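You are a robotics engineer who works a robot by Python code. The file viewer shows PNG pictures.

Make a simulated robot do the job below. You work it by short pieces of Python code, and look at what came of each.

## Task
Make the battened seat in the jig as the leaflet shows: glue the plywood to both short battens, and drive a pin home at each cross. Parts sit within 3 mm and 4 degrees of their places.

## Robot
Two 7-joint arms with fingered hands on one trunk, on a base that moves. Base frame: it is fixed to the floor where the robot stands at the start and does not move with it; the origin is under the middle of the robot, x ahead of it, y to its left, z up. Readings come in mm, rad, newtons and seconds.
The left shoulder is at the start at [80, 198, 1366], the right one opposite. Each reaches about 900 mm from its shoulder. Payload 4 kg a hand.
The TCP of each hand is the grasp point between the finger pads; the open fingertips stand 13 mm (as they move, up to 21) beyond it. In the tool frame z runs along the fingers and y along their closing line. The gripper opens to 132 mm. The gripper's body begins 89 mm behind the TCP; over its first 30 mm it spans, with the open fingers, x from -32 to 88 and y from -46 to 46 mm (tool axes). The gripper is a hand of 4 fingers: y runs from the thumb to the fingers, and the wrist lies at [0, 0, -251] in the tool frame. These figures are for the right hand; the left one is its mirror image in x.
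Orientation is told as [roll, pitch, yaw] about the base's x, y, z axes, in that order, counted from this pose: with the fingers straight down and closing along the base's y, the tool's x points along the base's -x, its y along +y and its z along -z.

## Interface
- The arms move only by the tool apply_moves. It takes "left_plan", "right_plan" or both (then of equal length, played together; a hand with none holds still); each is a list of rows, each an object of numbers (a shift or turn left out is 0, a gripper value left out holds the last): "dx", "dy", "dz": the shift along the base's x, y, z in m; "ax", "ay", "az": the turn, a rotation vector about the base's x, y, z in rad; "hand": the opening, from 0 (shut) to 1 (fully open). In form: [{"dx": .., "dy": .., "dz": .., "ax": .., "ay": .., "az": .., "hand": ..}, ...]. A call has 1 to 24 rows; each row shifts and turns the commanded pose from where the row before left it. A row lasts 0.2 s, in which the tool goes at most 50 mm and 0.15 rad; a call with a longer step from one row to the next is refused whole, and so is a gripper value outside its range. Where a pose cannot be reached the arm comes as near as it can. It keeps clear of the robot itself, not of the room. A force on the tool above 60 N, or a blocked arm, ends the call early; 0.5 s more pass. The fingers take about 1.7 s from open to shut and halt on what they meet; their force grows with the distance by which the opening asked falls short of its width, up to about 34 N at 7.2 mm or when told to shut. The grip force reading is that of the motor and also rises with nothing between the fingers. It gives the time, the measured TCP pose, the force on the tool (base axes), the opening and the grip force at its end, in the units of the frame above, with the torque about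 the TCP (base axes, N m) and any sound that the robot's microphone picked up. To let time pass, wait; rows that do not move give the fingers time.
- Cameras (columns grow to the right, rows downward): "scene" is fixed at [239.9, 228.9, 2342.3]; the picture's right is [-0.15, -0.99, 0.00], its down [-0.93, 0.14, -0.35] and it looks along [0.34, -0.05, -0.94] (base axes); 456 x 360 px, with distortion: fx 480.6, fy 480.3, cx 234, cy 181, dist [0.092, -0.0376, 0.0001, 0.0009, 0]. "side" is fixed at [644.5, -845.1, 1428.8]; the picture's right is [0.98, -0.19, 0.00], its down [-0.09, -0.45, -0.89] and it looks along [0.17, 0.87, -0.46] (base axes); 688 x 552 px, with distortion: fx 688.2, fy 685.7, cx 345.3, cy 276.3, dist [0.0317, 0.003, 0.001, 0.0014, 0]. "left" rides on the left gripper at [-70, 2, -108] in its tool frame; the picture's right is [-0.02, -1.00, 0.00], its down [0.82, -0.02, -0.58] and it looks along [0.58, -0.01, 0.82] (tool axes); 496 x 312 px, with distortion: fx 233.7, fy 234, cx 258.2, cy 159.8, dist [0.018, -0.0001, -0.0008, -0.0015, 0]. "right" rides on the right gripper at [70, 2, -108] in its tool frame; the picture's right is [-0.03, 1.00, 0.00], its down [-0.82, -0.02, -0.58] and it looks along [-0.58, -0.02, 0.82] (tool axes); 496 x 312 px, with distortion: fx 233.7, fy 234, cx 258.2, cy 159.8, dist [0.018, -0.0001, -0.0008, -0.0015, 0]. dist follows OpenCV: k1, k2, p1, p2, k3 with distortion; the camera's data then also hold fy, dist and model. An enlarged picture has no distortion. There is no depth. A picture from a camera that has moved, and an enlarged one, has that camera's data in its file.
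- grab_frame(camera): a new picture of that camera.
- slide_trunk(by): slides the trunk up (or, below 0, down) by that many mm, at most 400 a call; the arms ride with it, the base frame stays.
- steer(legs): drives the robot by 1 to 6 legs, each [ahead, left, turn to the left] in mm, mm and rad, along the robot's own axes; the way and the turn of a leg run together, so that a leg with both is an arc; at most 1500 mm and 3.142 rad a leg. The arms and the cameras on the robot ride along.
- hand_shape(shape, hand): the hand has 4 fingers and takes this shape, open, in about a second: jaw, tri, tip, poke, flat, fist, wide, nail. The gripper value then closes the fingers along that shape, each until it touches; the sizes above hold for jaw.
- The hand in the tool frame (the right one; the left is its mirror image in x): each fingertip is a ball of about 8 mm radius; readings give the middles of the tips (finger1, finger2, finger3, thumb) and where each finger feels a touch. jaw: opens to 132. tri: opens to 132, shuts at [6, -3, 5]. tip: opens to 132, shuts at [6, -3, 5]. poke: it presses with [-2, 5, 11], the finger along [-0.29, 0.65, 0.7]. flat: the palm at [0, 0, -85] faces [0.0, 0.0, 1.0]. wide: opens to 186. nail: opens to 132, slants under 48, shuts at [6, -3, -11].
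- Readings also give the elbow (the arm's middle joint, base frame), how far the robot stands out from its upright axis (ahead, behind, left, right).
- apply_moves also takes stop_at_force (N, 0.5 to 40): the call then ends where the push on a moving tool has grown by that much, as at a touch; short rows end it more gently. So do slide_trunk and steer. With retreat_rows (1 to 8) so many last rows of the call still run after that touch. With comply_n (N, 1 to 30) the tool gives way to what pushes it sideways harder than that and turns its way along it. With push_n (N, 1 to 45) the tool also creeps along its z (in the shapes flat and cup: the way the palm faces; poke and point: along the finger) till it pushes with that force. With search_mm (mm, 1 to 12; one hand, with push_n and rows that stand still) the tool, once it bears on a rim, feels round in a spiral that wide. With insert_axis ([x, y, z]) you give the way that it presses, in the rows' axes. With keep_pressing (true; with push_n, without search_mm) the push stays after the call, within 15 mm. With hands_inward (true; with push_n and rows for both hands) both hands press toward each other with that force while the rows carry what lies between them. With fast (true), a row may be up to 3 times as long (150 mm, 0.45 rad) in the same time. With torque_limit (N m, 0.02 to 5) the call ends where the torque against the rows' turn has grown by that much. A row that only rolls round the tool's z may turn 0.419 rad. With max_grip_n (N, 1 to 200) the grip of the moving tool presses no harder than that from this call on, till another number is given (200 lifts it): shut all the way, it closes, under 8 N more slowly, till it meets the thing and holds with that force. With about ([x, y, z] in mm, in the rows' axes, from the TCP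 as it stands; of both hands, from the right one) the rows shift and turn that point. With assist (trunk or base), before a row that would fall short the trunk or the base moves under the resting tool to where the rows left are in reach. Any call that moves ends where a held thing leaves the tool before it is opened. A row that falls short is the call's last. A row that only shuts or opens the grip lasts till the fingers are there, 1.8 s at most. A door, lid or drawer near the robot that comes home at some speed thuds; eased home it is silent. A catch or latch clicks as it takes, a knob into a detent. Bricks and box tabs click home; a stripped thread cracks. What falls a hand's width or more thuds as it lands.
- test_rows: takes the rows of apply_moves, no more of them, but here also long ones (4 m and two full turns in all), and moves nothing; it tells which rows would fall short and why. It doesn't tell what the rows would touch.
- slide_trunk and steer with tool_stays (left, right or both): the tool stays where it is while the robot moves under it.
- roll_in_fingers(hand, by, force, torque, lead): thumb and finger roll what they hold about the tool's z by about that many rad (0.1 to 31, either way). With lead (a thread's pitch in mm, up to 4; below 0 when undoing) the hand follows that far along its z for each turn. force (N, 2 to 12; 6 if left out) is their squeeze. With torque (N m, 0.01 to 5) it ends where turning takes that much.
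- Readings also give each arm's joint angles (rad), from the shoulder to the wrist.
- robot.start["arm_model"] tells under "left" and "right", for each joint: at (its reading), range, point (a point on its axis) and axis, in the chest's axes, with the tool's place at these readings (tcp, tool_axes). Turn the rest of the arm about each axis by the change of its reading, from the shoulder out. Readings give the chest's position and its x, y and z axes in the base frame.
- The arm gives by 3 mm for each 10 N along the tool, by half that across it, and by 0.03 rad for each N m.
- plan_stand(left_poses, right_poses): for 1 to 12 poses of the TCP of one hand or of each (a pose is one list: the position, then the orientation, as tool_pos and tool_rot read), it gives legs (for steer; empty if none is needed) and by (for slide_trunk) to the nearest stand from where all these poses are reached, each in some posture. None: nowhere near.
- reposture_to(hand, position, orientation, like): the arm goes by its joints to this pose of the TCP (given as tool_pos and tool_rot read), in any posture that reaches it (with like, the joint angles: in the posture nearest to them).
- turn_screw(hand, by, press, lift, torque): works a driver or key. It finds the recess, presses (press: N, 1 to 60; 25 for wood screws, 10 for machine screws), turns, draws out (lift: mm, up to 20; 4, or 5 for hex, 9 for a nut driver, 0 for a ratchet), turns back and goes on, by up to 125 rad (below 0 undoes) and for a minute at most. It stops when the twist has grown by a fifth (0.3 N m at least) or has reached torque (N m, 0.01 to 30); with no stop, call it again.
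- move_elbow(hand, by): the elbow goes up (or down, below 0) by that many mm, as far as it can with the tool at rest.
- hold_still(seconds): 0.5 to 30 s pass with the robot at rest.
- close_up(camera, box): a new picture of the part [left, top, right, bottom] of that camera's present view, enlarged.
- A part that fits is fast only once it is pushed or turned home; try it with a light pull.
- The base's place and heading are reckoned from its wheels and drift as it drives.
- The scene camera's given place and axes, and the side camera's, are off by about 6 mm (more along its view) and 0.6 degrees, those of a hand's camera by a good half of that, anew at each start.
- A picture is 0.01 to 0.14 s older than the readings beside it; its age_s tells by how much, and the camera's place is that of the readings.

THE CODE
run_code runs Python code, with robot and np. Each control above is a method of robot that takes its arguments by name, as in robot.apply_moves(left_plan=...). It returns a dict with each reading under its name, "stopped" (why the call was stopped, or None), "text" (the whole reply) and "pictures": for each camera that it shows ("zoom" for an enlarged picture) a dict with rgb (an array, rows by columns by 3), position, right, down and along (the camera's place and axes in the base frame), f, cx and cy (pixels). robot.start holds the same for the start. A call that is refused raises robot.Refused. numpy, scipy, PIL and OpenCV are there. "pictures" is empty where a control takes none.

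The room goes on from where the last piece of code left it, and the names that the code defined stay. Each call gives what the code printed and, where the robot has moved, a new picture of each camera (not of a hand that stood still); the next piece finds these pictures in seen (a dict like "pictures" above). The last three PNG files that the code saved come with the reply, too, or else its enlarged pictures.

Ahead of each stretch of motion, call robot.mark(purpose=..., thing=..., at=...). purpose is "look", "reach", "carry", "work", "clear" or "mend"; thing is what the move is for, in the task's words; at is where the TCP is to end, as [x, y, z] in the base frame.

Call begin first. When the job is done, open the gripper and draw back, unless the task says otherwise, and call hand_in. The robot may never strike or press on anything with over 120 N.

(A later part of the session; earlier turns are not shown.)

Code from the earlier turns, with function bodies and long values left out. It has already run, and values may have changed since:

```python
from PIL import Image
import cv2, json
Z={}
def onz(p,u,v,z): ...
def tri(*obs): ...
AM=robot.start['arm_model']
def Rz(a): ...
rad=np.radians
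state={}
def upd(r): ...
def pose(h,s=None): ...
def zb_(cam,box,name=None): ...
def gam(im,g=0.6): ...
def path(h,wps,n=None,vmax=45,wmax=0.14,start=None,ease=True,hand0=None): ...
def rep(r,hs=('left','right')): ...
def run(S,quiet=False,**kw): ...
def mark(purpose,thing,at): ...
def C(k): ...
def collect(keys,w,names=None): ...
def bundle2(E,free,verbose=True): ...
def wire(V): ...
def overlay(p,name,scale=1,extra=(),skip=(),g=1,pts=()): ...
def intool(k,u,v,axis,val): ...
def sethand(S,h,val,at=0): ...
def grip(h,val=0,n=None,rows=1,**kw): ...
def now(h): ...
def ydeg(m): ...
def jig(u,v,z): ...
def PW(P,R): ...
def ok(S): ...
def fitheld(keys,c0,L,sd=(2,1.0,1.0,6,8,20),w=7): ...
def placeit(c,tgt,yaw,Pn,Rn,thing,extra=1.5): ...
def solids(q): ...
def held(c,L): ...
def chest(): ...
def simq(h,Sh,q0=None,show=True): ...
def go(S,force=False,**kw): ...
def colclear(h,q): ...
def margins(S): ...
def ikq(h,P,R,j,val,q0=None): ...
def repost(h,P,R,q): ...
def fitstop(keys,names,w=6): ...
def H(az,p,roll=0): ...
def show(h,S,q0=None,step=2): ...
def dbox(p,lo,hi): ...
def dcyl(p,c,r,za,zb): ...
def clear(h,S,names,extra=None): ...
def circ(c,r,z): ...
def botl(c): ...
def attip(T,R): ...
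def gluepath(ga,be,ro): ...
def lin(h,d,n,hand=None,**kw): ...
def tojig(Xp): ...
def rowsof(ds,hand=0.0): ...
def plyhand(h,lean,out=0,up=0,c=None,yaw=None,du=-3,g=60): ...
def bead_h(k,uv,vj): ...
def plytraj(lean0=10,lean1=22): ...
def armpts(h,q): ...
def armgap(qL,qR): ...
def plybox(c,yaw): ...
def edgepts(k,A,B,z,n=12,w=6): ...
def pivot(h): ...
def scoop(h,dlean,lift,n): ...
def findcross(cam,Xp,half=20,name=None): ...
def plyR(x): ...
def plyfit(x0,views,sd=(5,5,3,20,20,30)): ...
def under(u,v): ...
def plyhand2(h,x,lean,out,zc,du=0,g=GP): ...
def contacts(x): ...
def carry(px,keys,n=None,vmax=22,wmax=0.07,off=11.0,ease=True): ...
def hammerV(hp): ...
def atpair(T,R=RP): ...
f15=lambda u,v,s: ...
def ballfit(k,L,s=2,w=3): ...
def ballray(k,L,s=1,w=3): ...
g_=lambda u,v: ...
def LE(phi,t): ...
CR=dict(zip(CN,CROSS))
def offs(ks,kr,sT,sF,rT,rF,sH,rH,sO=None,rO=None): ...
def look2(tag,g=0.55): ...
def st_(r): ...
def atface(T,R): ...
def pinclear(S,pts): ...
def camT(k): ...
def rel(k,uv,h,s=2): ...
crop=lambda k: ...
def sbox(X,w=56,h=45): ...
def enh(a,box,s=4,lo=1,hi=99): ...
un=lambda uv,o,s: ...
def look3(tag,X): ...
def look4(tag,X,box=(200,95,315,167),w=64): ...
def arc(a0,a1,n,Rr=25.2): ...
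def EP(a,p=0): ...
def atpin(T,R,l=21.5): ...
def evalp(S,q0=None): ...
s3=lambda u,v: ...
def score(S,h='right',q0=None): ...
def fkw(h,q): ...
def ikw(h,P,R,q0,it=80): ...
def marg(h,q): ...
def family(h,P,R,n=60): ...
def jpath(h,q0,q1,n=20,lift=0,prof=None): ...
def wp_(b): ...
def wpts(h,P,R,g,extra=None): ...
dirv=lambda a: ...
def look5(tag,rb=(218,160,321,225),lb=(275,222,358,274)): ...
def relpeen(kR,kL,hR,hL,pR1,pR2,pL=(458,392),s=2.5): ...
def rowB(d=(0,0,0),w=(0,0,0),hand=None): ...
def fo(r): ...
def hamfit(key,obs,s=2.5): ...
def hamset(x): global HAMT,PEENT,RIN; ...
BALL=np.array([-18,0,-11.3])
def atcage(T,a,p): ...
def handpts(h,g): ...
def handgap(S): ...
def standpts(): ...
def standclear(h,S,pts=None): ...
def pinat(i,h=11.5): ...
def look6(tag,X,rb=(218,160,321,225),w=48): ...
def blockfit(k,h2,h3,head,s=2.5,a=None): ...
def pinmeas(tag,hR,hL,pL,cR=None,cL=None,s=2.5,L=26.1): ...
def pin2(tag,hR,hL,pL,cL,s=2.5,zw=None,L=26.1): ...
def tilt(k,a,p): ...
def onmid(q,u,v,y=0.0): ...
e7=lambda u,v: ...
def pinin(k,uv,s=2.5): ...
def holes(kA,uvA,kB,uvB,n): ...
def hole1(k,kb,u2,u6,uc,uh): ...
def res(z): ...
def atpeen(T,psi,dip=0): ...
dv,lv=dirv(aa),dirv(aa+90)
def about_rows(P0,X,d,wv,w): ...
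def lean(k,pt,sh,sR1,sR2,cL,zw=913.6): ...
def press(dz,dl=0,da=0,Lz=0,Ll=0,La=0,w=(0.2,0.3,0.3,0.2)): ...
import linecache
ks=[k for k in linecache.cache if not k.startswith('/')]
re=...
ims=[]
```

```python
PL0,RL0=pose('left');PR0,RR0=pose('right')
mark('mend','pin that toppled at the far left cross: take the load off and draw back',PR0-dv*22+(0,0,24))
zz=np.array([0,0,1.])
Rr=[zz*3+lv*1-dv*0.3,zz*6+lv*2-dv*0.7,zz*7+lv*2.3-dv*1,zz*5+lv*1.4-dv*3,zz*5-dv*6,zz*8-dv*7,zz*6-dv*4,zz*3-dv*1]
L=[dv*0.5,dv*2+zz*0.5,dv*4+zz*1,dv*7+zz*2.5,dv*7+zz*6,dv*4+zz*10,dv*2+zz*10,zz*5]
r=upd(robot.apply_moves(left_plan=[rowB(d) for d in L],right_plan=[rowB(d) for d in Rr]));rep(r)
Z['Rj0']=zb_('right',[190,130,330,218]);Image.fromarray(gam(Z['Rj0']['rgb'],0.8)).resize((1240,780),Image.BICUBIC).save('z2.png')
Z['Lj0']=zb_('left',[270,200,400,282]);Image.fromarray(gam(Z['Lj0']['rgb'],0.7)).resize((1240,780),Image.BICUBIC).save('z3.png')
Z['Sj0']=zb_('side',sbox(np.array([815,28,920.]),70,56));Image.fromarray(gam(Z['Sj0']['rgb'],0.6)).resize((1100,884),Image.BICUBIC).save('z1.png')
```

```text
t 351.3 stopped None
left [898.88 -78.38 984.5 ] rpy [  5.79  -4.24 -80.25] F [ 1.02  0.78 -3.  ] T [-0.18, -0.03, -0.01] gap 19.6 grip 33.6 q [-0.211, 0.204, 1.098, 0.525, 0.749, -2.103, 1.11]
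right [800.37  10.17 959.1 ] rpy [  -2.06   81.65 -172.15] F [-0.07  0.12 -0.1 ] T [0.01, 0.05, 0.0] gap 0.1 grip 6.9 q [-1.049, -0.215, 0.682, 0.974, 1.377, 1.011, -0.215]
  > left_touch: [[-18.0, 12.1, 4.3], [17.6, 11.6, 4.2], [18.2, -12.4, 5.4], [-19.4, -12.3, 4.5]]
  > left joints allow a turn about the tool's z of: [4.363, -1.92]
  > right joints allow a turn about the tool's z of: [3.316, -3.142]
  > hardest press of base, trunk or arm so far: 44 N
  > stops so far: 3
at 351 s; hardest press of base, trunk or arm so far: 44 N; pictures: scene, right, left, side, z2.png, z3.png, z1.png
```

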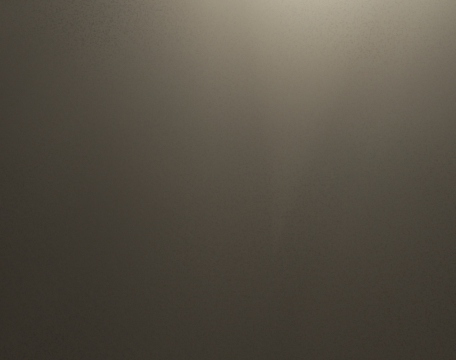

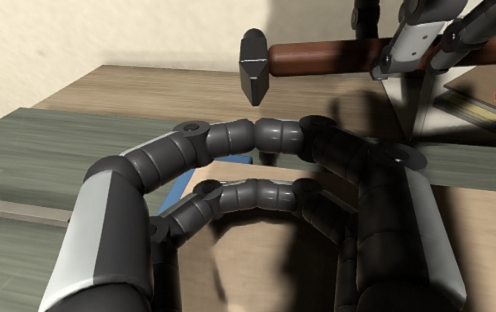

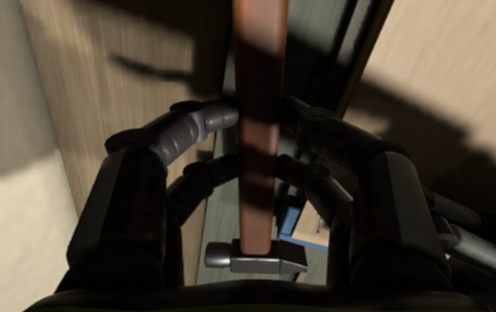

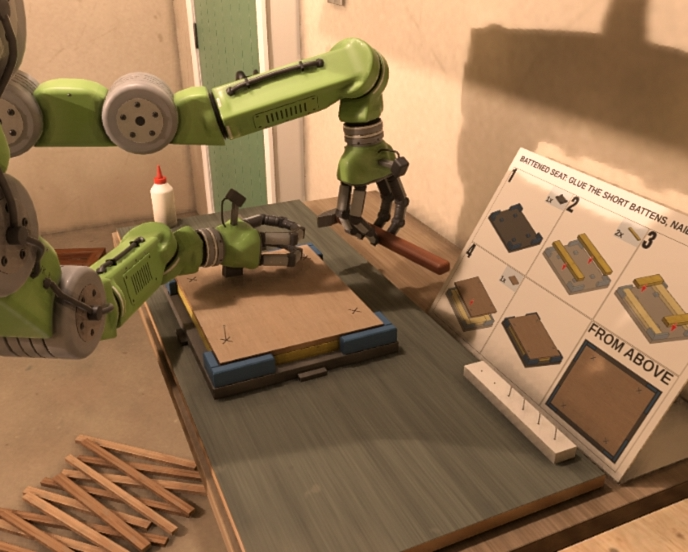

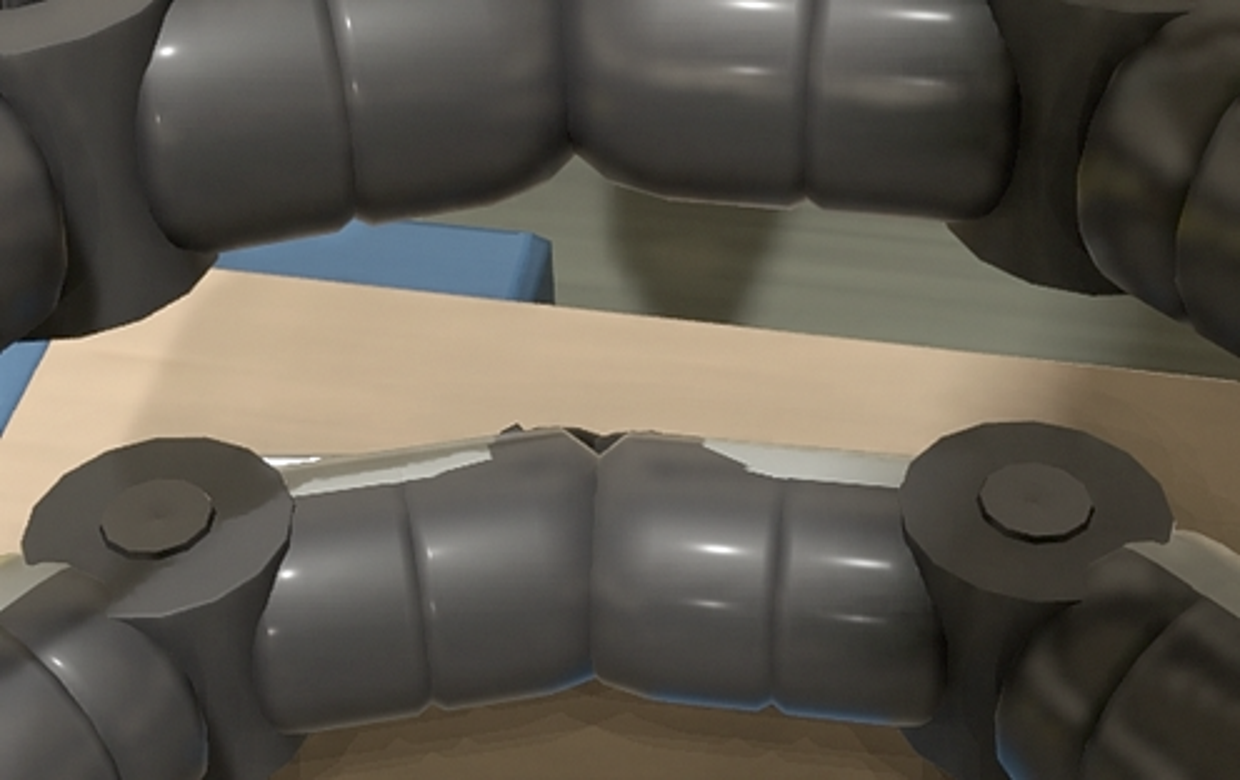

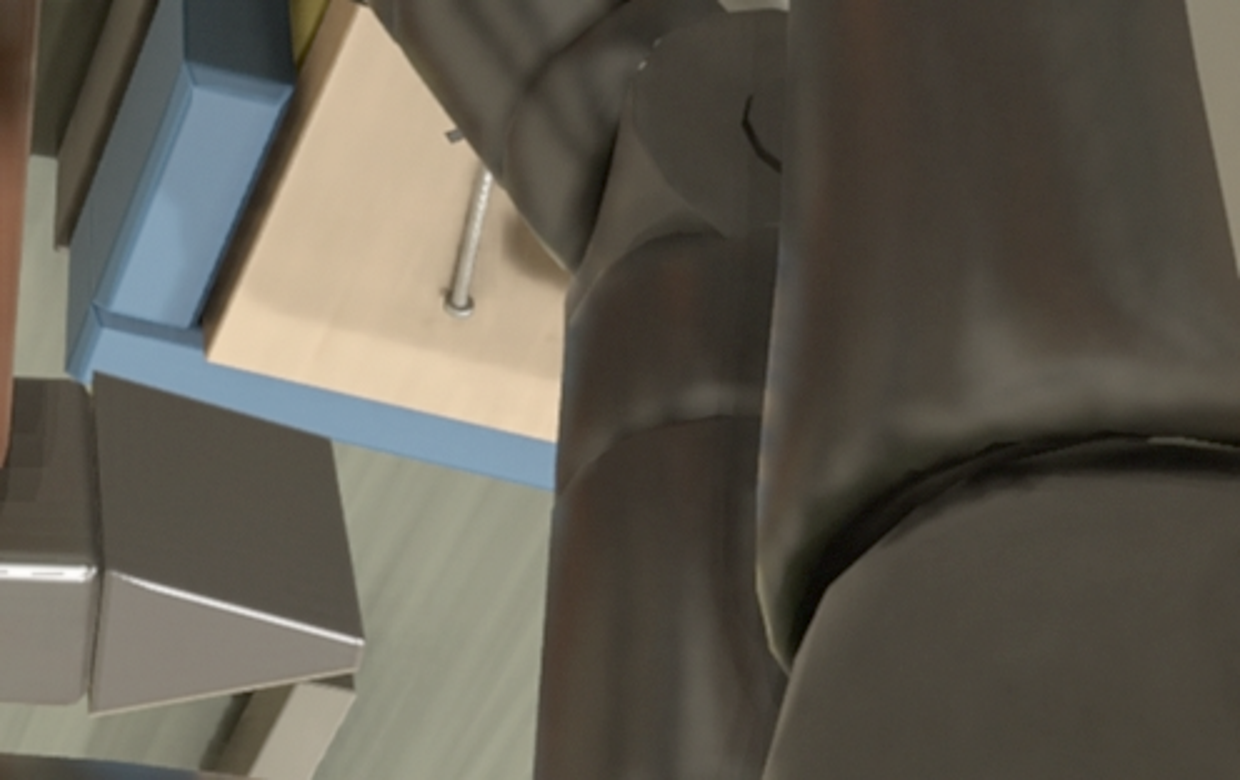

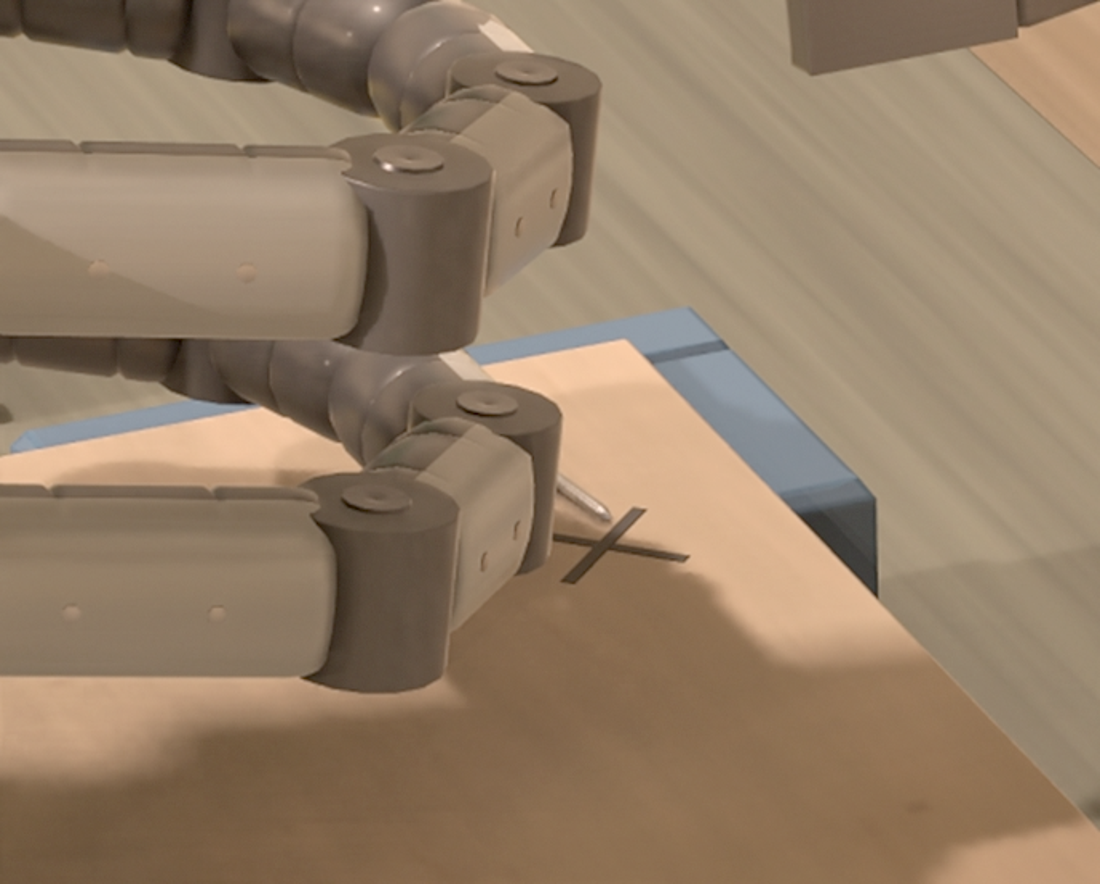

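```python
qs,ql=C('Sj0'),C('Lj0')
s_=1100/688
cxs=onz(qs,*f15(607,546,s_),913.2);off=CR['FL']-cxs;print('side cross',cxs)
LTp=onz(qs,*f15(611,520,s_),914.0)+off;Lm=onz(qs,*f15(559,481,s_),914.3)+off;print('point',LTp,Lm)
LHd=onz(ql,*f15(459,307,2.5),915);Lm2=onz(ql,*f15(488,175,2.5),914.2);print('head',LHd,Lm2,'corner',onz(ql,*f15(207,358,2.5),913.2),onz(qs,*f15(627,340,s_),913.2)+off)
az=np.degrees(np.arctan2(*(LHd-Lm2)[[1,0]]));print(az,np.degrees(np.arctan2(*(Lm-LTp)[[1,0]])))
# left: candidates for the waiting pose
for a,T in ((-45,(800,250,1060)),(-45,(790,200,1060)),(-30,(800,250,1060))):
    Rw=H(a,3,-90);Pw=atface(T,Rw)[0]
    PL0,RL0=pose('left')
    S={'left':path('left',[((880,60,1075),Rz(rad(35))@RL0),(Pw,Rw)])}
    print(a,Pw,len(S['left']));margins(S);print(clear('left',S['left'],['top','leaflet','bottle'],HAMT))
S={'right':path('right',[((800,20,1000),LE(45,-45)),((808,55,965),LE(102,0))])};margins(S)
```

```text
side cross [814.61  14.62 913.2 ]
point [816.45  20.74 914.02] [814.81  31.98 914.32]
head [813.22  44.3  915.  ] [816.56  24.57 914.2 ] corner [837.65  63.37 913.2 ] [836.86  65.94 913.22]
99.60455965951036 98.26263036773933
-45 [ 871.03  329.88 1100.44] 22
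left end [0.96, 0.73, 0.54, 0.03, 2.22, -2.15, 2.04] min [-0.21, 0.1, 0.54, 0.03, 0.75, -2.36, 1.1] max [0.96, 0.77, 1.47, 0.52, 2.22, -2.09, 2.04] err 0.001
  column clearance 109
{'top': array([ 53,  64,  86, 112, 134, 147, 151, 156, 162, 170, 178, 187, 195, 202, 210, 216, 219, 222, 226, 229, 232, 234]), 'leaflet': array([ 62,  61,  61,  61, 944, 944, 944, 944, 944, 944, 944, 944, 944, 944, 944, 944, 944, 944, 944, 944, 944, 944]), 'bottle': array([365, 352, 329, 305, 286, 267, 246, 227, 210, 196, 183, 173, 166, 160, 157, 156, 157, 161, 155, 147, 135, 129])}
-45 [ 861.03  279.88 1100.44] 22
left end [0.92, 0.35, 0.99, 0.03, 2.21, -2.1, 2.08] min [-0.21, 0.1, 0.95, 0.03, 0.75, -2.36, 1.1] max [0.92, 0.5, 1.49, 0.52, 2.21, -2.09, 2.08] err 0.001
  column clearance 109
{'top': array([ 53,  64,  86, 112, 135, 147, 150, 154, 159, 165, 171, 177, 183, 189, 193, 194, 195, 195, 196, 196, 197, 198]), 'leaflet': array([ 62,  61,  61,  61, 944, 944, 944, 944, 944, 944, 944, 944, 944, 944, 944, 944, 944, 944, 944, 944, 944, 944]), 'bottle': array([365, 351, 328, 304, 285, 267, 247, 229, 213, 200, 188, 179, 172, 168, 166, 167, 170, 160, 140, 118, 101,  93])}
-30 [ 847.93  345.54 1100.44] 23
left end [1.03, 0.23, 1.13, 0.03, 2.12, -1.87, 1.98] min [-0.21, 0.09, 1.08, 0.03, 0.75, -2.36, 1.1] max [1.03, 0.36, 1.51, 0.52, 2.12, -1.87, 1.98] err 0.001
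  column clearance 110
{'top': array([ 53,  64,  87, 113, 135, 147, 150, 153, 157, 163, 170, 177, 185, 192, 200, 207, 212, 215, 219, 222, 227, 230, 232]), 'leaflet': array([ 62,  61,  61,  60, 944, 944, 944, 944, 944, 944, 944, 944, 944, 944, 944, 944, 944, 944, 944, 944, 944, 944, 944]), 'bottle': array([365, 352, 329, 306, 286, 267, 245, 224, 206, 191, 177, 166, 158, 152, 148, 147, 148, 145, 134, 124, 114, 104,  98])}
right end [-0.76, 1.64, -0.45, 0.03, 2.71, 1.47, -3.0] min [-1.05, -0.57, -0.45, 0.03, 1.38, 0.78, -3.0] max [-0.66, 1.64, 1.43, 1.05, 2.86, 1.86, -0.21] err 0.096
  column clearance 91
MARGIN right
at 351 s; hardest press of base, trunk or arm so far: 44 N; pictures: none, as the robot has not moved
```

```python
print(state['trunk travel left (down, up)'],AM['right']['range'],AM['left']['range'])
PINC=np.array([814.4,36.5,913.2])
for dzT in (0,100,160):
  for phi in (99,):
    R=LE(phi,0);P=PINC+(0,0,8.5+dzT)-R@BALL
    F=family('right',P,R,50)
    print(dzT,phi,np.round(P))
    for q in F[::max(1,len(F)//10)]: print('   ',np.round(q,2).tolist(),round(colclear('right',q)))
```

```text
[-775.0, 65.0] [[-1.8675, 1.8675], [-1.15192, 2.16421], [-0.45379, 1.65806], [0.03491, 2.56563], [-2.86234, 2.86234], [-2.86234, 2.86234], [-3.00197, 3.00197]] [[-1.8675, 1.8675], [-1.15192, 2.16421], [-0.45379, 1.65806], [0.03491, 2.56563], [-2.86234, 2.86234], [-2.86234, 2.86234], [-3.00197, 3.00197]]
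0 99 [812.  54. 910.]
    [-0.75, 0.94, 0.26, 0.22, 0.52, -1.71, 1.11] 162
    [-0.75, 1.05, -0.19, 0.68, 0.6, -1.88, 1.19] 170
    [-0.75, 0.94, 0.1, 0.46, 0.57, -1.82, 1.17] 162
    [-0.75, 1.1, -0.28, 0.72, 0.6, -1.88, 1.19] 172
    [-0.75, 0.99, -0.04, 0.59, 0.59, -1.86, 1.18] 166
    [-0.75, 0.96, 0.03, 0.53, 0.58, -1.85, 1.18] 164
    [-0.75, 0.99, -0.04, 0.59, 0.59, -1.86, 1.18] 166
    [-0.75, 0.96, 0.03, 0.53, 0.58, -1.85, 1.18] 164
    [-0.75, 0.98, -0.02, 0.57, 0.59, -1.86, 1.18] 165
    [-0.75, 1.2, -0.45, 0.77, 0.58, -1.85, 1.18] 178
    [-0.75, 0.95, 0.09, 0.48, 0.57, -1.83, 1.17] 163
    [-0.75, 0.93, 0.15, 0.4, 0.56, -1.79, 1.15] 162
    [-0.75, 0.93, 0.18, 0.37, 0.55, -1.78, 1.15] 161
    [-0.75, 0.93, 0.21, 0.32, 0.54, -1.76, 1.14] 161
    [-0.75, 0.97, 0.3, 0.09, 0.49, -1.63, 1.08] 165
    [-0.75, 1.5, -0.41, 0.09, 2.74, 1.39, -2.95] 185
100 99 [ 812.   54. 1010.]
    [-0.75, 1.09, -0.23, 1.01, 0.89, -2.37, 1.48] 172
    [-0.75, 0.85, 0.34, 0.6, 0.81, -2.25, 1.4] 156
    [-0.75, 0.82, 0.47, 0.45, 0.76, -2.17, 1.35] 153
    [-0.75, 0.82, 0.51, 0.4, 0.74, -2.14, 1.34] 153
    [-0.75, 0.82, 0.58, 0.29, 0.71, -2.09, 1.3] 153
    [-0.75, 0.82, 0.59, 0.28, 0.71, -2.08, 1.3] 153
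    [-0.75, 0.86, 0.69, 0.04, 0.63, -1.94, 1.22] 156
    [-0.75, 0.86, 0.69, 0.04, 0.63, -1.94, 1.22] 156
    [-0.75, 0.82, 0.58, 0.3, 0.71, -2.09, 1.3] 152
    [-0.75, 0.89, 0.21, 0.72, 2.3, 2.3, 2.89] 159
    [-0.75, 1.04, -0.14, 0.96, 2.25, 2.37, 2.84] 169
    [-0.75, 1.07, -0.21, 1.0, 2.25, 2.37, 2.84] 171
    [-0.75, 0.97, 0.02, 0.87, 2.26, 2.35, 2.86] 164
160 99 [ 812.   54. 1070.]
    [-0.75, 1.2, -0.32, 1.12, 1.11, -2.65, 1.7] 177
    [-0.75, 1.08, -0.09, 1.0, 1.11, -2.65, 1.7] 171
    [-0.75, 0.86, 0.59, 0.4, 0.87, -2.34, 1.46] 156
    [-0.75, 0.86, 0.59, 0.4, 0.87, -2.34, 1.46] 156
    [-0.75, 0.85, 0.65, 0.31, 0.83, -2.28, 1.42] 156
    [-0.75, 1.23, -0.37, 1.14, 1.1, -2.65, 1.7] 179
    [-0.75, 0.85, 0.65, 0.31, 0.83, -2.28, 1.42] 156
    [-0.75, 0.86, 0.71, 0.21, 0.79, -2.22, 1.38] 156
    [-0.75, 0.86, 0.69, 0.25, 0.8, -2.24, 1.4] 156
    [-0.75, 0.88, 0.76, 0.09, 0.74, -2.14, 1.33] 158
    [-0.75, 0.89, 0.77, 0.05, 0.73, -2.12, 1.32] 158
    [-0.75, 0.89, 0.78, 0.04, 0.72, -2.11, 1.32] 158
    [-0.75, 0.89, 0.78, 0.04, 0.72, -2.12, 1.32] 158
at 351 s; hardest press of base, trunk or arm so far: 44 N; pictures: none, as the robot has not moved
```

```python
for k in ('at','point','axis'): print(k,np.round(AM['right'][k],2).tolist())
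print(AM['right']['tcp'])
for nm,(P,R) in {'blockH':atcage((916.4,-389.5,904),-20,11),'blockV-90':(np.array([915.4,-402,895.]),LE(-90,0)),'blockV90':(np.array([915.4,-402,895.]),LE(90,0)),'FLV0':(np.array([797,16,934.]),LE(0,0)),'FLV-90':(np.array([814,34,934.]),LE(-90,0))}.items():
    F=family('right',P,R,40);print(nm)
    for q in F[::max(1,len(F)//6)]: print('   ',np.round(q,2).tolist(),round(colclear('right',q)))
```

```text
at [-0.51, -0.5, 1.3, 1.26, 1.85, 2.86, 0.79]
point [[78.2, -198.5, 100.1], [78.3, -198.5, 0.1], [8.1, -237.7, -147.3], [135.2, -166.7, -238.4], [225.2, -116.4, -224.1], [384.9, -27.2, -126.3], [385.0, -27.2, -196.3]]
axis [[0.0, 0.0, -1.0], [0.49, -0.87, 0.0], [0.49, -0.87, 0.0], [0.49, -0.87, 0.0], [0.77, 0.43, 0.47], [0.61, 0.61, -0.5], [0.0, 0.0, -1.0]]
[385.3, -27.0, -377.6]
blockH
    [-0.15, -0.28, 0.52, 1.16, -1.33, -0.57, -3.0] 49
    [-0.15, -0.29, 0.56, 1.14, -1.34, -0.57, -2.99] 47
    [-0.15, -0.3, 0.58, 1.12, -1.35, -0.57, -2.98] 46
    [-0.15, -0.45, 0.99, 0.74, 1.27, 0.57, 0.13] 36
    [-0.15, -0.33, 0.64, 1.07, 1.47, 0.56, -0.09] 44
    [-0.15, -0.41, 0.84, 0.88, 1.36, 0.57, 0.03] 38
blockV-90
    [0.09, 0.65, 0.08, 1.01, 0.75, -2.15, -2.48] 202
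    [0.09, 0.56, 0.29, 0.85, 0.72, -2.1, -2.51] 190
    [0.09, 0.67, 0.02, 1.05, 0.75, -2.16, -2.48] 206
    [0.09, 0.49, 0.5, 0.66, 0.67, -2.02, -2.55] 180
    [0.09, 0.88, -0.4, 1.26, 2.39, 2.17, -0.84] 231
    [0.09, 0.66, 0.04, 1.04, 2.39, 2.16, -0.84] 205
    [0.09, 0.61, 0.17, 0.95, 2.4, 2.13, -0.82] 197
    [0.09, 0.47, 0.89, 0.1, 2.6, 1.75, -0.62] 177
blockV90
    [0.09, 0.44, 0.77, 0.32, 0.59, -1.86, 0.51] 173
    [0.09, 0.64, 0.08, 1.01, 0.75, -2.15, 0.66] 202
    [0.09, 0.9, -0.43, 1.27, 0.75, -2.16, 0.67] 232
    [0.09, 0.54, 0.33, 0.82, 0.71, -2.09, 0.62] 188
    [0.09, 0.46, 0.65, 0.49, 0.63, -1.94, 0.55] 175
    [0.09, 0.47, 0.9, 0.07, 0.53, -1.73, 0.45] 178
    [0.09, 0.5, 0.48, 0.69, 0.68, -2.03, 0.59] 181
    [0.09, 0.86, -0.35, 1.24, 2.38, 2.17, 2.3] 228
FLV0
    [-0.72, 0.58, 0.51, 0.61, 0.71, -2.09, 3.0] 133
    [-0.72, 0.55, 0.78, 0.24, 0.61, -1.91, 2.9] 130
    [-0.72, 0.59, 0.87, 0.04, 0.56, -1.8, 2.85] 134
    [-0.72, 0.77, 0.0, 1.02, 2.33, 2.25, -1.66] 151
    [-0.72, 0.86, -0.19, 1.13, 2.32, 2.26, -1.67] 159
    [-0.72, 0.86, -0.19, 1.13, 2.32, 2.27, -1.67] 159
FLV-90
    [-0.72, 0.99, -0.23, 0.94, 0.72, -2.11, -1.7] 169
    [-0.72, 0.78, 0.28, 0.58, 0.67, -2.01, -1.75] 152
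    [-0.72, 0.76, 0.56, 0.19, 0.57, -1.82, -1.85] 150
    [-0.72, 0.79, 0.61, 0.04, 0.53, -1.74, -1.88] 153
    [-0.72, 0.96, -0.16, 0.91, 2.42, 2.11, 0.0] 166
    [-0.72, 0.85, 0.09, 0.74, 2.44, 2.07, 0.02] 158
    [-0.72, 0.76, 0.37, 0.48, 2.5, 1.97, 0.08] 150
    [-0.72, 0.79, 0.61, 0.05, 2.6, 1.74, 0.19] 153
at 351 s; hardest press of base, trunk or arm so far: 44 N; pictures: none, as the robot has not moved
```

```python
PL0,RL0=pose('left');PR0,RR0=pose('right')
Rw=H(-38,3,-90);Pw=atface((800,235,1065),Rw)[0]
for phi in (80,85,90):
    R=LE(phi,0);Pp=PINC+(0,0,8.5+22)-R@BALL
    S={'right':path('right',[((795,18,1000),LE(35,-50)),(Pp,R)])};print(phi,Pp);margins(S);print(ok(S))
    F=[q for q in family('right',Pp-(0,0,22),R,60) if q[5]>0]
    for q in F[::max(1,len(F)//5)]: print('   ',np.round(q,2).tolist())
print(Pw)
```

```text
80 [817.53  54.23 932.4 ]
right end [-0.74, 0.98, 0.36, 0.05, 2.64, 1.67, -2.73] min [-1.05, -0.55, 0.36, 0.04, 1.38, 0.85, -2.73] max [-0.71, 0.98, 1.45, 1.04, 2.77, 1.69, -0.21] err 0.001
  column clearance 94
NOT OK ['right hand would fall short: row 5, 6, 7, 8, 9, 10, 11, 12, 14, 15 (row 5: the arm would meet the other arm; short by 4.0 mm and 0.122 rad; the last pose is in reach with the trunk moved by -100.0 mm; with assist the robot looks for a place from which the rows are in reach)']
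False
    [-0.74, 1.06, -0.13, 0.57, 2.57, 1.82, -2.8]
    [-0.74, 1.04, -0.08, 0.54, 2.57, 1.82, -2.79]
    [-0.74, 1.0, 0.09, 0.37, 2.6, 1.76, -2.77]
    [-0.74, 0.99, 0.15, 0.29, 2.62, 1.72, -2.75]
    [-0.74, 1.02, 0.18, 0.2, 2.64, 1.67, -2.73]
    [-0.74, 1.03, 0.19, 0.14, 2.65, 1.63, -2.71]
    [-0.74, 1.04, 0.19, 0.12, 2.66, 1.61, -2.71]
85 [815.97  54.43 932.4 ]
right end [-0.74, 0.96, 0.38, 0.06, 2.63, 1.68, -2.82] min [-1.05, -0.55, 0.38, 0.03, 1.38, 0.85, -2.82] max [-0.71, 0.96, 1.45, 1.04, 2.78, 1.69, -0.21] err 0.001
  column clearance 94
NOT OK ['right hand would fall short: row 5, 6, 7, 8, 9, 10, 11, 12, 14, 15, 16 (row 5: the arm would meet the other arm; short by 3.0 mm and 0.105 rad; the last pose is in reach with the trunk moved by -100.0 mm; with assist the robot looks for a place from which the rows are in reach)']
False
    [-0.74, 1.14, -0.29, 0.67, 2.56, 1.84, -2.89]
    [-0.74, 1.2, -0.39, 0.7, 2.57, 1.82, -2.88]
    [-0.74, 1.0, 0.2, 0.19, 2.64, 1.67, -2.81]
    [-0.74, 1.0, 0.21, 0.17, 2.64, 1.66, -2.81]
    [-0.74, 1.01, 0.22, 0.14, 2.65, 1.64, -2.8]
    [-0.74, 1.02, 0.21, 0.12, 2.65, 1.63, -2.8]
    [-0.74, 1.03, 0.21, 0.1, 2.66, 1.61, -2.79]
    [-0.74, 1.03, 0.21, 0.1, 2.66, 1.61, -2.79]
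    [-0.74, 1.03, 0.22, 0.1, 2.66, 1.61, -2.79]
90 [814.4  54.5 932.4]
right end [-0.74, 0.95, 0.4, 0.05, 2.63, 1.68, -2.91] min [-1.05, -0.55, 0.4, 0.03, 1.38, 0.84, -2.91] max [-0.7, 0.95, 1.45, 1.04, 2.79, 1.7, -0.21] err 0.001
  column clearance 94
NOT OK ['right hand would fall short: row 5, 6, 7, 8, 9, 10, 11, 12, 14, 15, 16 (row 5: the arm would meet the other arm; short by 4.0 mm and 0.105 rad; the last pose is in reach with the trunk moved by -100.0 mm; with assist the robot looks for a place from which the rows are in reach)']
False
    [-0.75, 0.96, 0.12, 0.39, 2.59, 1.78, -2.95]
    [-0.75, 0.96, 0.17, 0.32, 2.6, 1.75, -2.93]
    [-0.75, 0.96, 0.18, 0.31, 2.6, 1.74, -2.93]
    [-0.75, 0.99, 0.24, 0.16, 2.64, 1.66, -2.89]
    [-0.75, 0.99, 0.24, 0.14, 2.65, 1.65, -2.89]
    [-0.75, 1.01, 0.24, 0.1, 2.66, 1.62, -2.88]
    [-0.75, 1.02, 0.24, 0.09, 2.66, 1.61, -2.88]
[ 860.76  322.94 1105.44]
at 351 s; hardest press of base, trunk or arm so far: 44 N; pictures: scene, side
```

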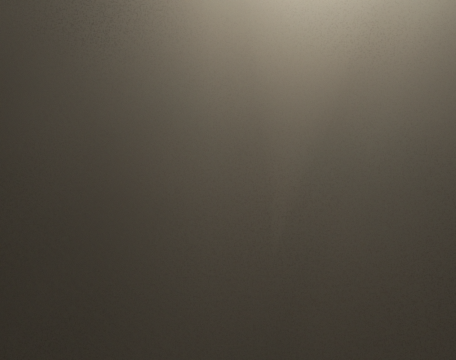

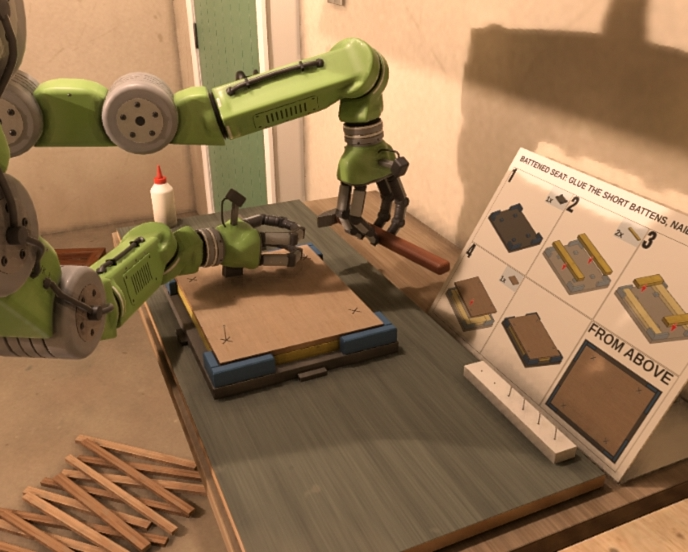

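```python
PL0,RL0=pose('left');PR0,RR0=pose('right')
Rw=H(-38,3,-90);Pw=atface((800,240,1065),Rw)[0]
SL=path('left',[((880,60,1075),Rz(rad(35))@RL0),(Pw,Rw)])
Rp=LE(84,0);Pp=PINC+(0,0,8.5+18)-Rp@BALL
SR=path('right',[((797,18,990),LE(35,-50)),(Pp,Rp)])
SR=[(p,R,0.0 if i<6 else 12/132) for i,(p,R,_) in enumerate(SR)]
dly=10
S={'left':SL+[SL[-1]]*(dly+len(SR)-len(SL)),'right':[SR[0]]*dly+SR}
print(len(S['left']),len(S['right']),handgap(S))
QL,QR=simq('left',S['left']),simq('right',S['right']);print([round(armgap(a,b)) for a,b in zip(QL,QR)])
print(clear('right',S['right'],['top']),standclear('right',S['right']).min());print(margins(S),ok(S))
```

```text
27 27 [ 32  28  30  49  66  79  85  92 100 109 118 125 130 136 143 150 157 166 171 171 163 151 137 123 108 100  97]
left end [0.98, 0.4, 0.94, 0.03, 2.17, -2.01, 2.04] min [-0.21, 0.1, 0.92, 0.03, 0.75, -2.36, 1.1] max [0.98, 0.51, 1.49, 0.52, 2.17, -2.01, 2.04] err 0.001
right end [-0.74, 0.98, 0.35, 0.06, 2.64, 1.66, -2.8] min [-1.05, -0.54, 0.35, 0.03, 1.38, 0.83, -2.8] max [-0.7, 0.98, 1.43, 1.04, 2.79, 1.68, -0.21] err 0.001
[82, 86, 96, 109, 120, 128, 135, 142, 147, 149, 151, 149, 141, 140, 148, 161, 179, 188, 195, 201, 201, 201, 198, 197, 189, 184, 183]
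{'top': array([ 7,  7,  7,  7,  7,  7,  7,  7,  7,  7,  7, 17, 35, 45, 53, 59, 62, 63, 62, 61, 58, 54, 48, 40, 30, 23, 18])} 112
left end [0.98, 0.4, 0.94, 0.03, 2.17, -2.01, 2.04] min [-0.21, 0.1, 0.92, 0.03, 0.75, -2.36, 1.1] max [0.98, 0.51, 1.49, 0.52, 2.17, -2.01, 2.04] err 0.001
  column clearance 109
right end [-0.74, 0.98, 0.35, 0.06, 2.64, 1.66, -2.8] min [-1.05, -0.54, 0.35, 0.03, 1.38, 0.83, -2.8] max [-0.7, 0.98, 1.43, 1.04, 2.79, 1.68, -0.21] err 0.001
  column clearance 94
True True
at 351 s; hardest press of base, trunk or arm so far: 44 N; pictures: scene, side
```

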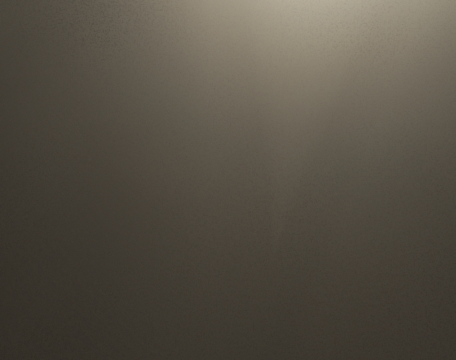

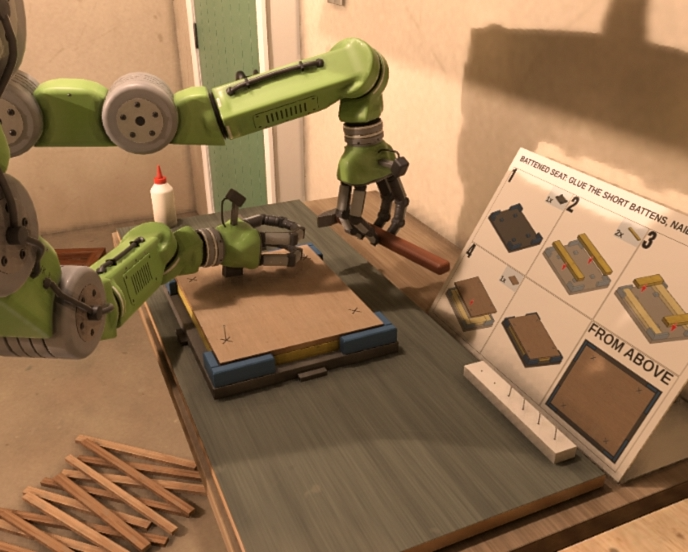

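```python
mark('mend','toppled pin: hammer out of the way, right hand over the pin',Pp)
r=run(S);st_(r)
Z['Rj1']=zb_('right',[200,120,315,192]);Image.fromarray(gam(Z['Rj1']['rgb'],0.7)).resize((1240,780),Image.BICUBIC).save('z2.png')
Z['Sj1']=zb_('side',sbox(np.array([815,35,925.]),70,56));Image.fromarray(gam(Z['Sj1']['rgb'],0.6)).resize((1100,884),Image.BICUBIC).save('z1.png');print(C('Rj1')['toolf'][0])
```

```text
t 358.8 stopped None
left [ 860.11  327.41 1105.  ] rpy [-86.8    0.29  51.94] F [-1.07 -0.56 -3.  ] T [0.14, -0.11, 0.01] gap 19.8 grip 33.8 q [0.984, 0.333, 0.911, 0.25, 2.182, -2.021, 2.161]
right [815.81  54.66 927.2 ] rpy [  0.06   0.06 -95.66] F [ 0.49 -0.12  0.  ] T [0.01, -0.0, 0.04] gap 10.4 grip 0.1 q [-0.74, 0.908, 0.459, 0.063, 2.62, 1.712, -2.824]
  > left_touch: [[-18.5, 11.9, 4.0], [19.4, 13.0, 4.8], [17.4, -11.6, 4.7], [-17.8, -11.5, 4.7]]
  > left joints allow a turn about the tool's z of: [5.411, -0.873]
  > right joints allow a turn about the tool's z of: [5.934, -0.175]
  > hardest press of base, trunk or arm so far: 44 N
  > stops so far: 3
358.8 gap 10.4 grip 0.1 [[18.0, 13.3, -10.8], [-18.2, 14.3, -9.9], [-18.4, -14.9, -11.0], [18.7, -13.8, -10.4]] None
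[816.21  55.45 928.17]
at 359 s; hardest press of base, trunk or arm so far: 44 N; pictures: scene, right, left, side, z2.png, z1.png
```

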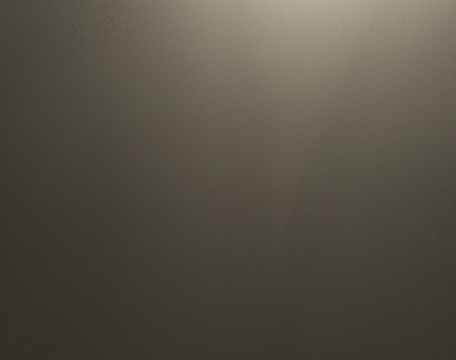

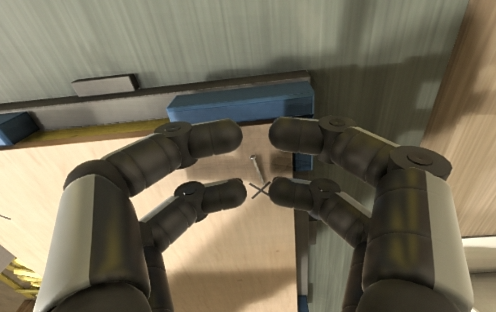

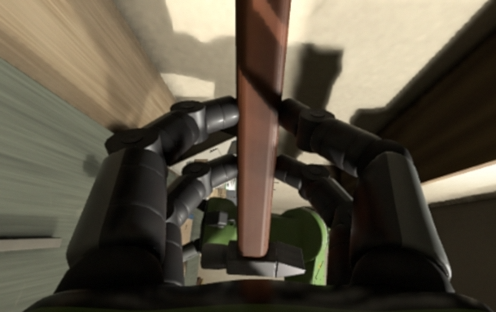

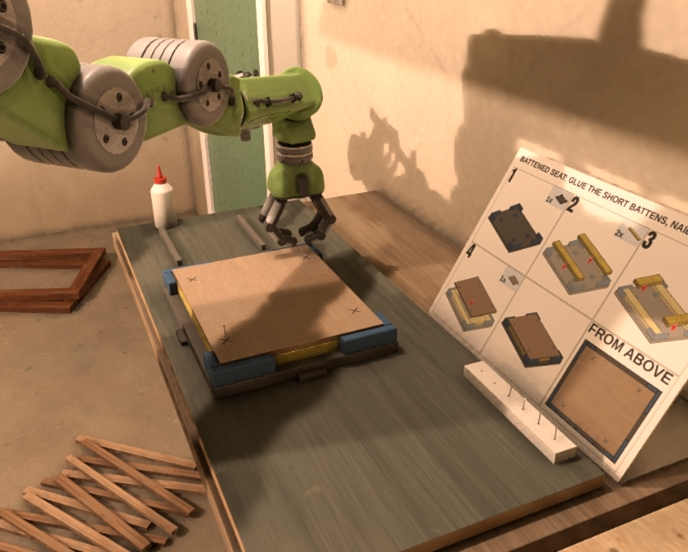

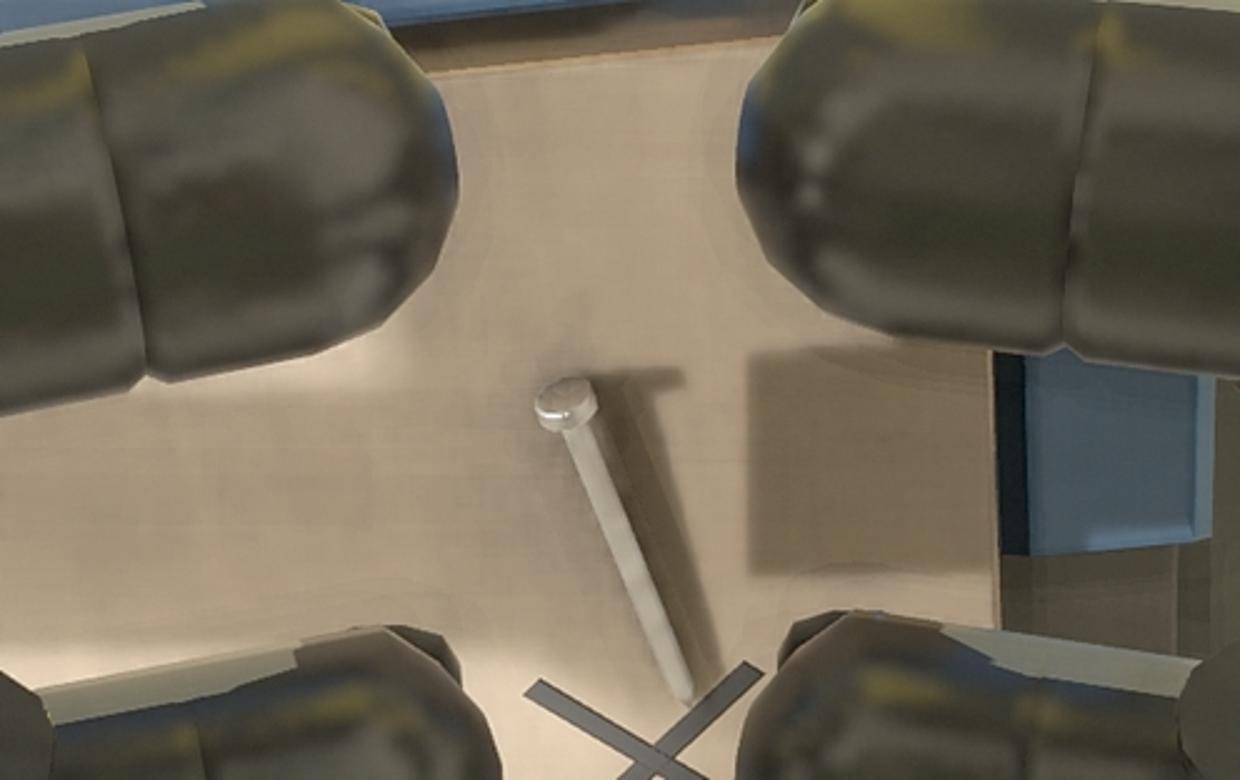

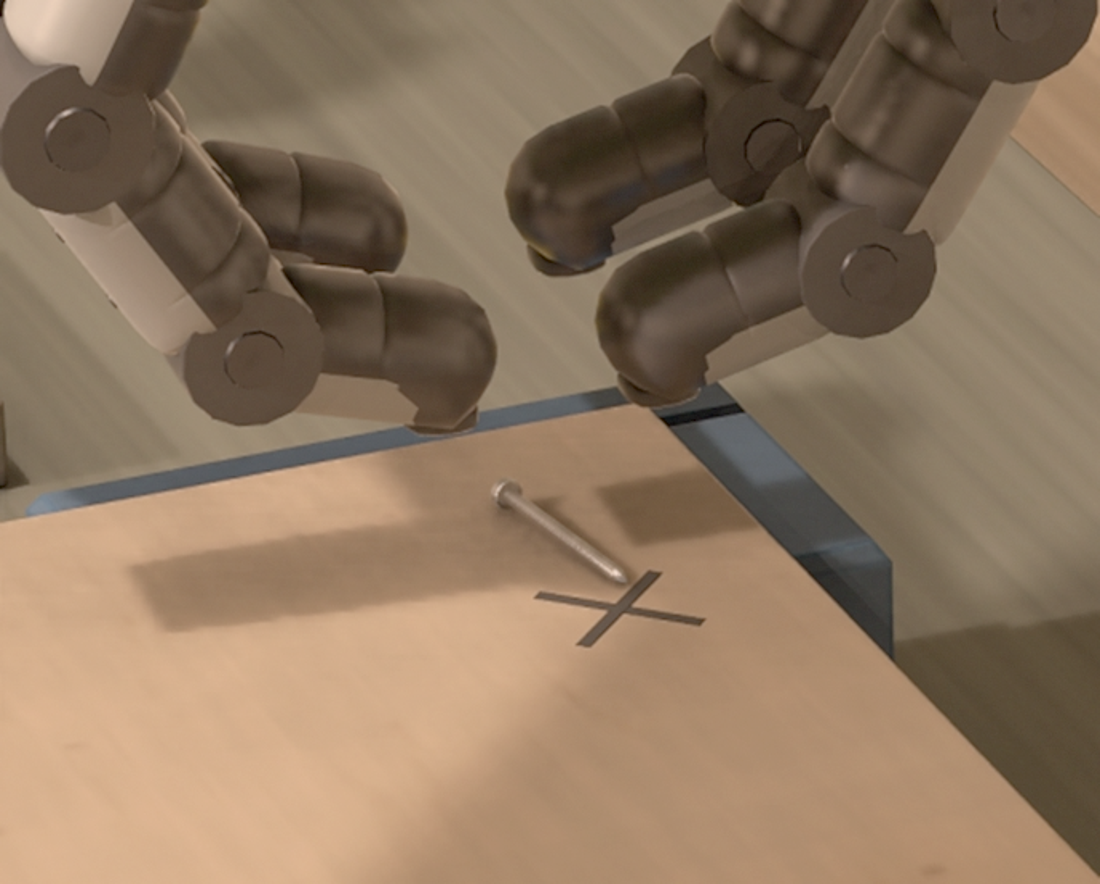

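```python
qs,qr=C('Sj1'),C('Rj1');P,R=qr['toolf']
hd,e1=tri((qs,*f15(504,492,s_)),(qr,*f15(564,400,2.5)));pt,e2=tri((qs,*f15(628,582,s_)),(qr,*f15(690,704,2.5)));cx,e3=tri((qs,*f15(621,608,s_)),(qr,*f15(657,762,2.5)))
print(hd,e1,pt,e2,cx,e3,np.linalg.norm(hd-pt))
for zw in (912.6,913.2,913.8):
    a=onz(qr,*f15(564,400,2.5),zw+1.8);b=onz(qr,*f15(690,704,2.5),zw+0.75);print(zw,a,b,np.linalg.norm(a-b),np.degrees(np.arctan2(*(a-b)[[1,0]])),onz(qr,*f15(657,762,2.5),zw))
print('ball',P+R@BALL)
# nail edges of the -x pair in the tool frame
for nm,uvs,uvr in (('left nail',(478,420),(460,680)),('right nail',(619,380),(778,665))):
    X,e=tri((qs,*f15(*uvs,s_)),(qr,*f15(*uvr,2.5)));print(nm,R.T@(X-P),e)
```

```text
[812.42  45.4  914.78] [0.4, 0.4] [817.04  20.3  913.38] [0.5, 0.5] [814.26  15.31 912.95] [0.4, 0.4] 25.55541451636495
912.6 [811.99  45.3  914.4 ] [816.58  20.49 913.35] 25.247866598699748 100.4634298801675 [813.85  15.17 912.6 ]
913.2 [812.06  45.7  915.  ] [816.62  21.01 913.95] 25.12620965486787 100.46068522053451 [813.91  15.71 913.2 ]
913.8 [812.13  46.1  915.6 ] [816.66  21.54 914.55] 25.00455379962782 100.45791380638292 [813.97  16.26 913.8 ]
ball [814.42  37.53 939.46]
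left nail [-19.65  -8.29  -0.3 ] [0.8, 0.8]
right nail [-17.82   8.85  -1.7 ] [0.5, 0.5]
at 359 s; hardest press of base, trunk or arm so far: 44 N; pictures: none, as the robot has not moved
```

```python
P0,R0=pose('right');Xb=P0+R0@BALL
mark('mend','toppled pin: pinch it off the plywood',P0+(-1,-0.4,-16.6))
rows=about_rows(P0,Xb,(-1.0,-0.4,-15.3),(0,0,rad(5)),[0.15,0.33,0.3,0.16,0.06])
r=upd(robot.apply_moves(right_plan=rows));rep(r,('right',))
r=upd(robot.apply_moves(right_plan=[rowB()]*4,push_n=3));rep(r,('right',));st_(r)
Z['Rj2']=zb_('right',[215,150,317,214]);Image.fromarray(gam(Z['Rj2']['rgb'],0.7)).resize((1240,780),Image.BICUBIC).save('z2.png')
Z['Sj2']=zb_('side',sbox(np.array([815,35,920.]),56,45));Image.fromarray(gam(Z['Sj2']['rgb'],0.6)).resize((1100,884),Image.BICUBIC).save('z1.png');print(C('Rj2')['toolf'][0])
```

```text
t 360.3 stopped None
right [813.5   55.34 911.9 ] rpy [ -0.06   0.52 -91.02] F [ 0.17 -0.15 -0.1 ] T [0.01, -0.03, -0.02] gap 10.4 grip 0.0 q [-0.74, 0.911, 0.414, 0.077, 2.644, 1.669, -2.889]
  > left_touch: [[-18.7, 12.1, 4.3], [18.2, 12.5, 4.6], [18.0, -11.3, 4.4], [-18.0, -12.2, 5.0]]
  > right joints allow a turn about the tool's z of: [5.934, 0.0]
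  > hardest press of base, trunk or arm so far: 44 N
  > stops so far: 3
t 361.6 stopped None
right [813.8   54.03 911.9 ] rpy [  0.     0.46 -91.02] F [-0.78  0.6   2.2 ] T [-0.08, 0.02, -0.02] gap 12.0 grip 0.1 q [-0.738, 0.913, 0.405, 0.08, 2.644, 1.665, -2.887]
  > left_mean force: [0.16, 0.04, -2.58]
  > left_touch: [[-17.2, 12.5, 3.7], [19.6, 13.1, 4.4], [17.6, -10.6, 4.4], [-18.0, -11.8, 4.7]]
  > right_mean force: [0.24, 0.2, 2.21]
  > right_touch: [-, [-18.1, 13.6, -3.8], [-17.5, -13.9, -3.6], -]
  > right joints allow a turn about the tool's z of: [5.934, 0.0]
  > hardest press of base, trunk or arm so far: 44 N
  > stops so far: 3
361.6 gap 12.0 grip 0.1 [[18.0, 13.3, -10.8], [-18.1, 13.3, -11.6], [-18.4, -14.9, -11.0], [18.7, -13.8, -10.4]] [None, [-18.1, 13.6, -3.8], [-17.5, -13.9, -3.6], None]
[813.89  54.54 911.77]
at 362 s; hardest press of base, trunk or arm so far: 44 N; pictures: scene, right, side, z2.png, z1.png
```

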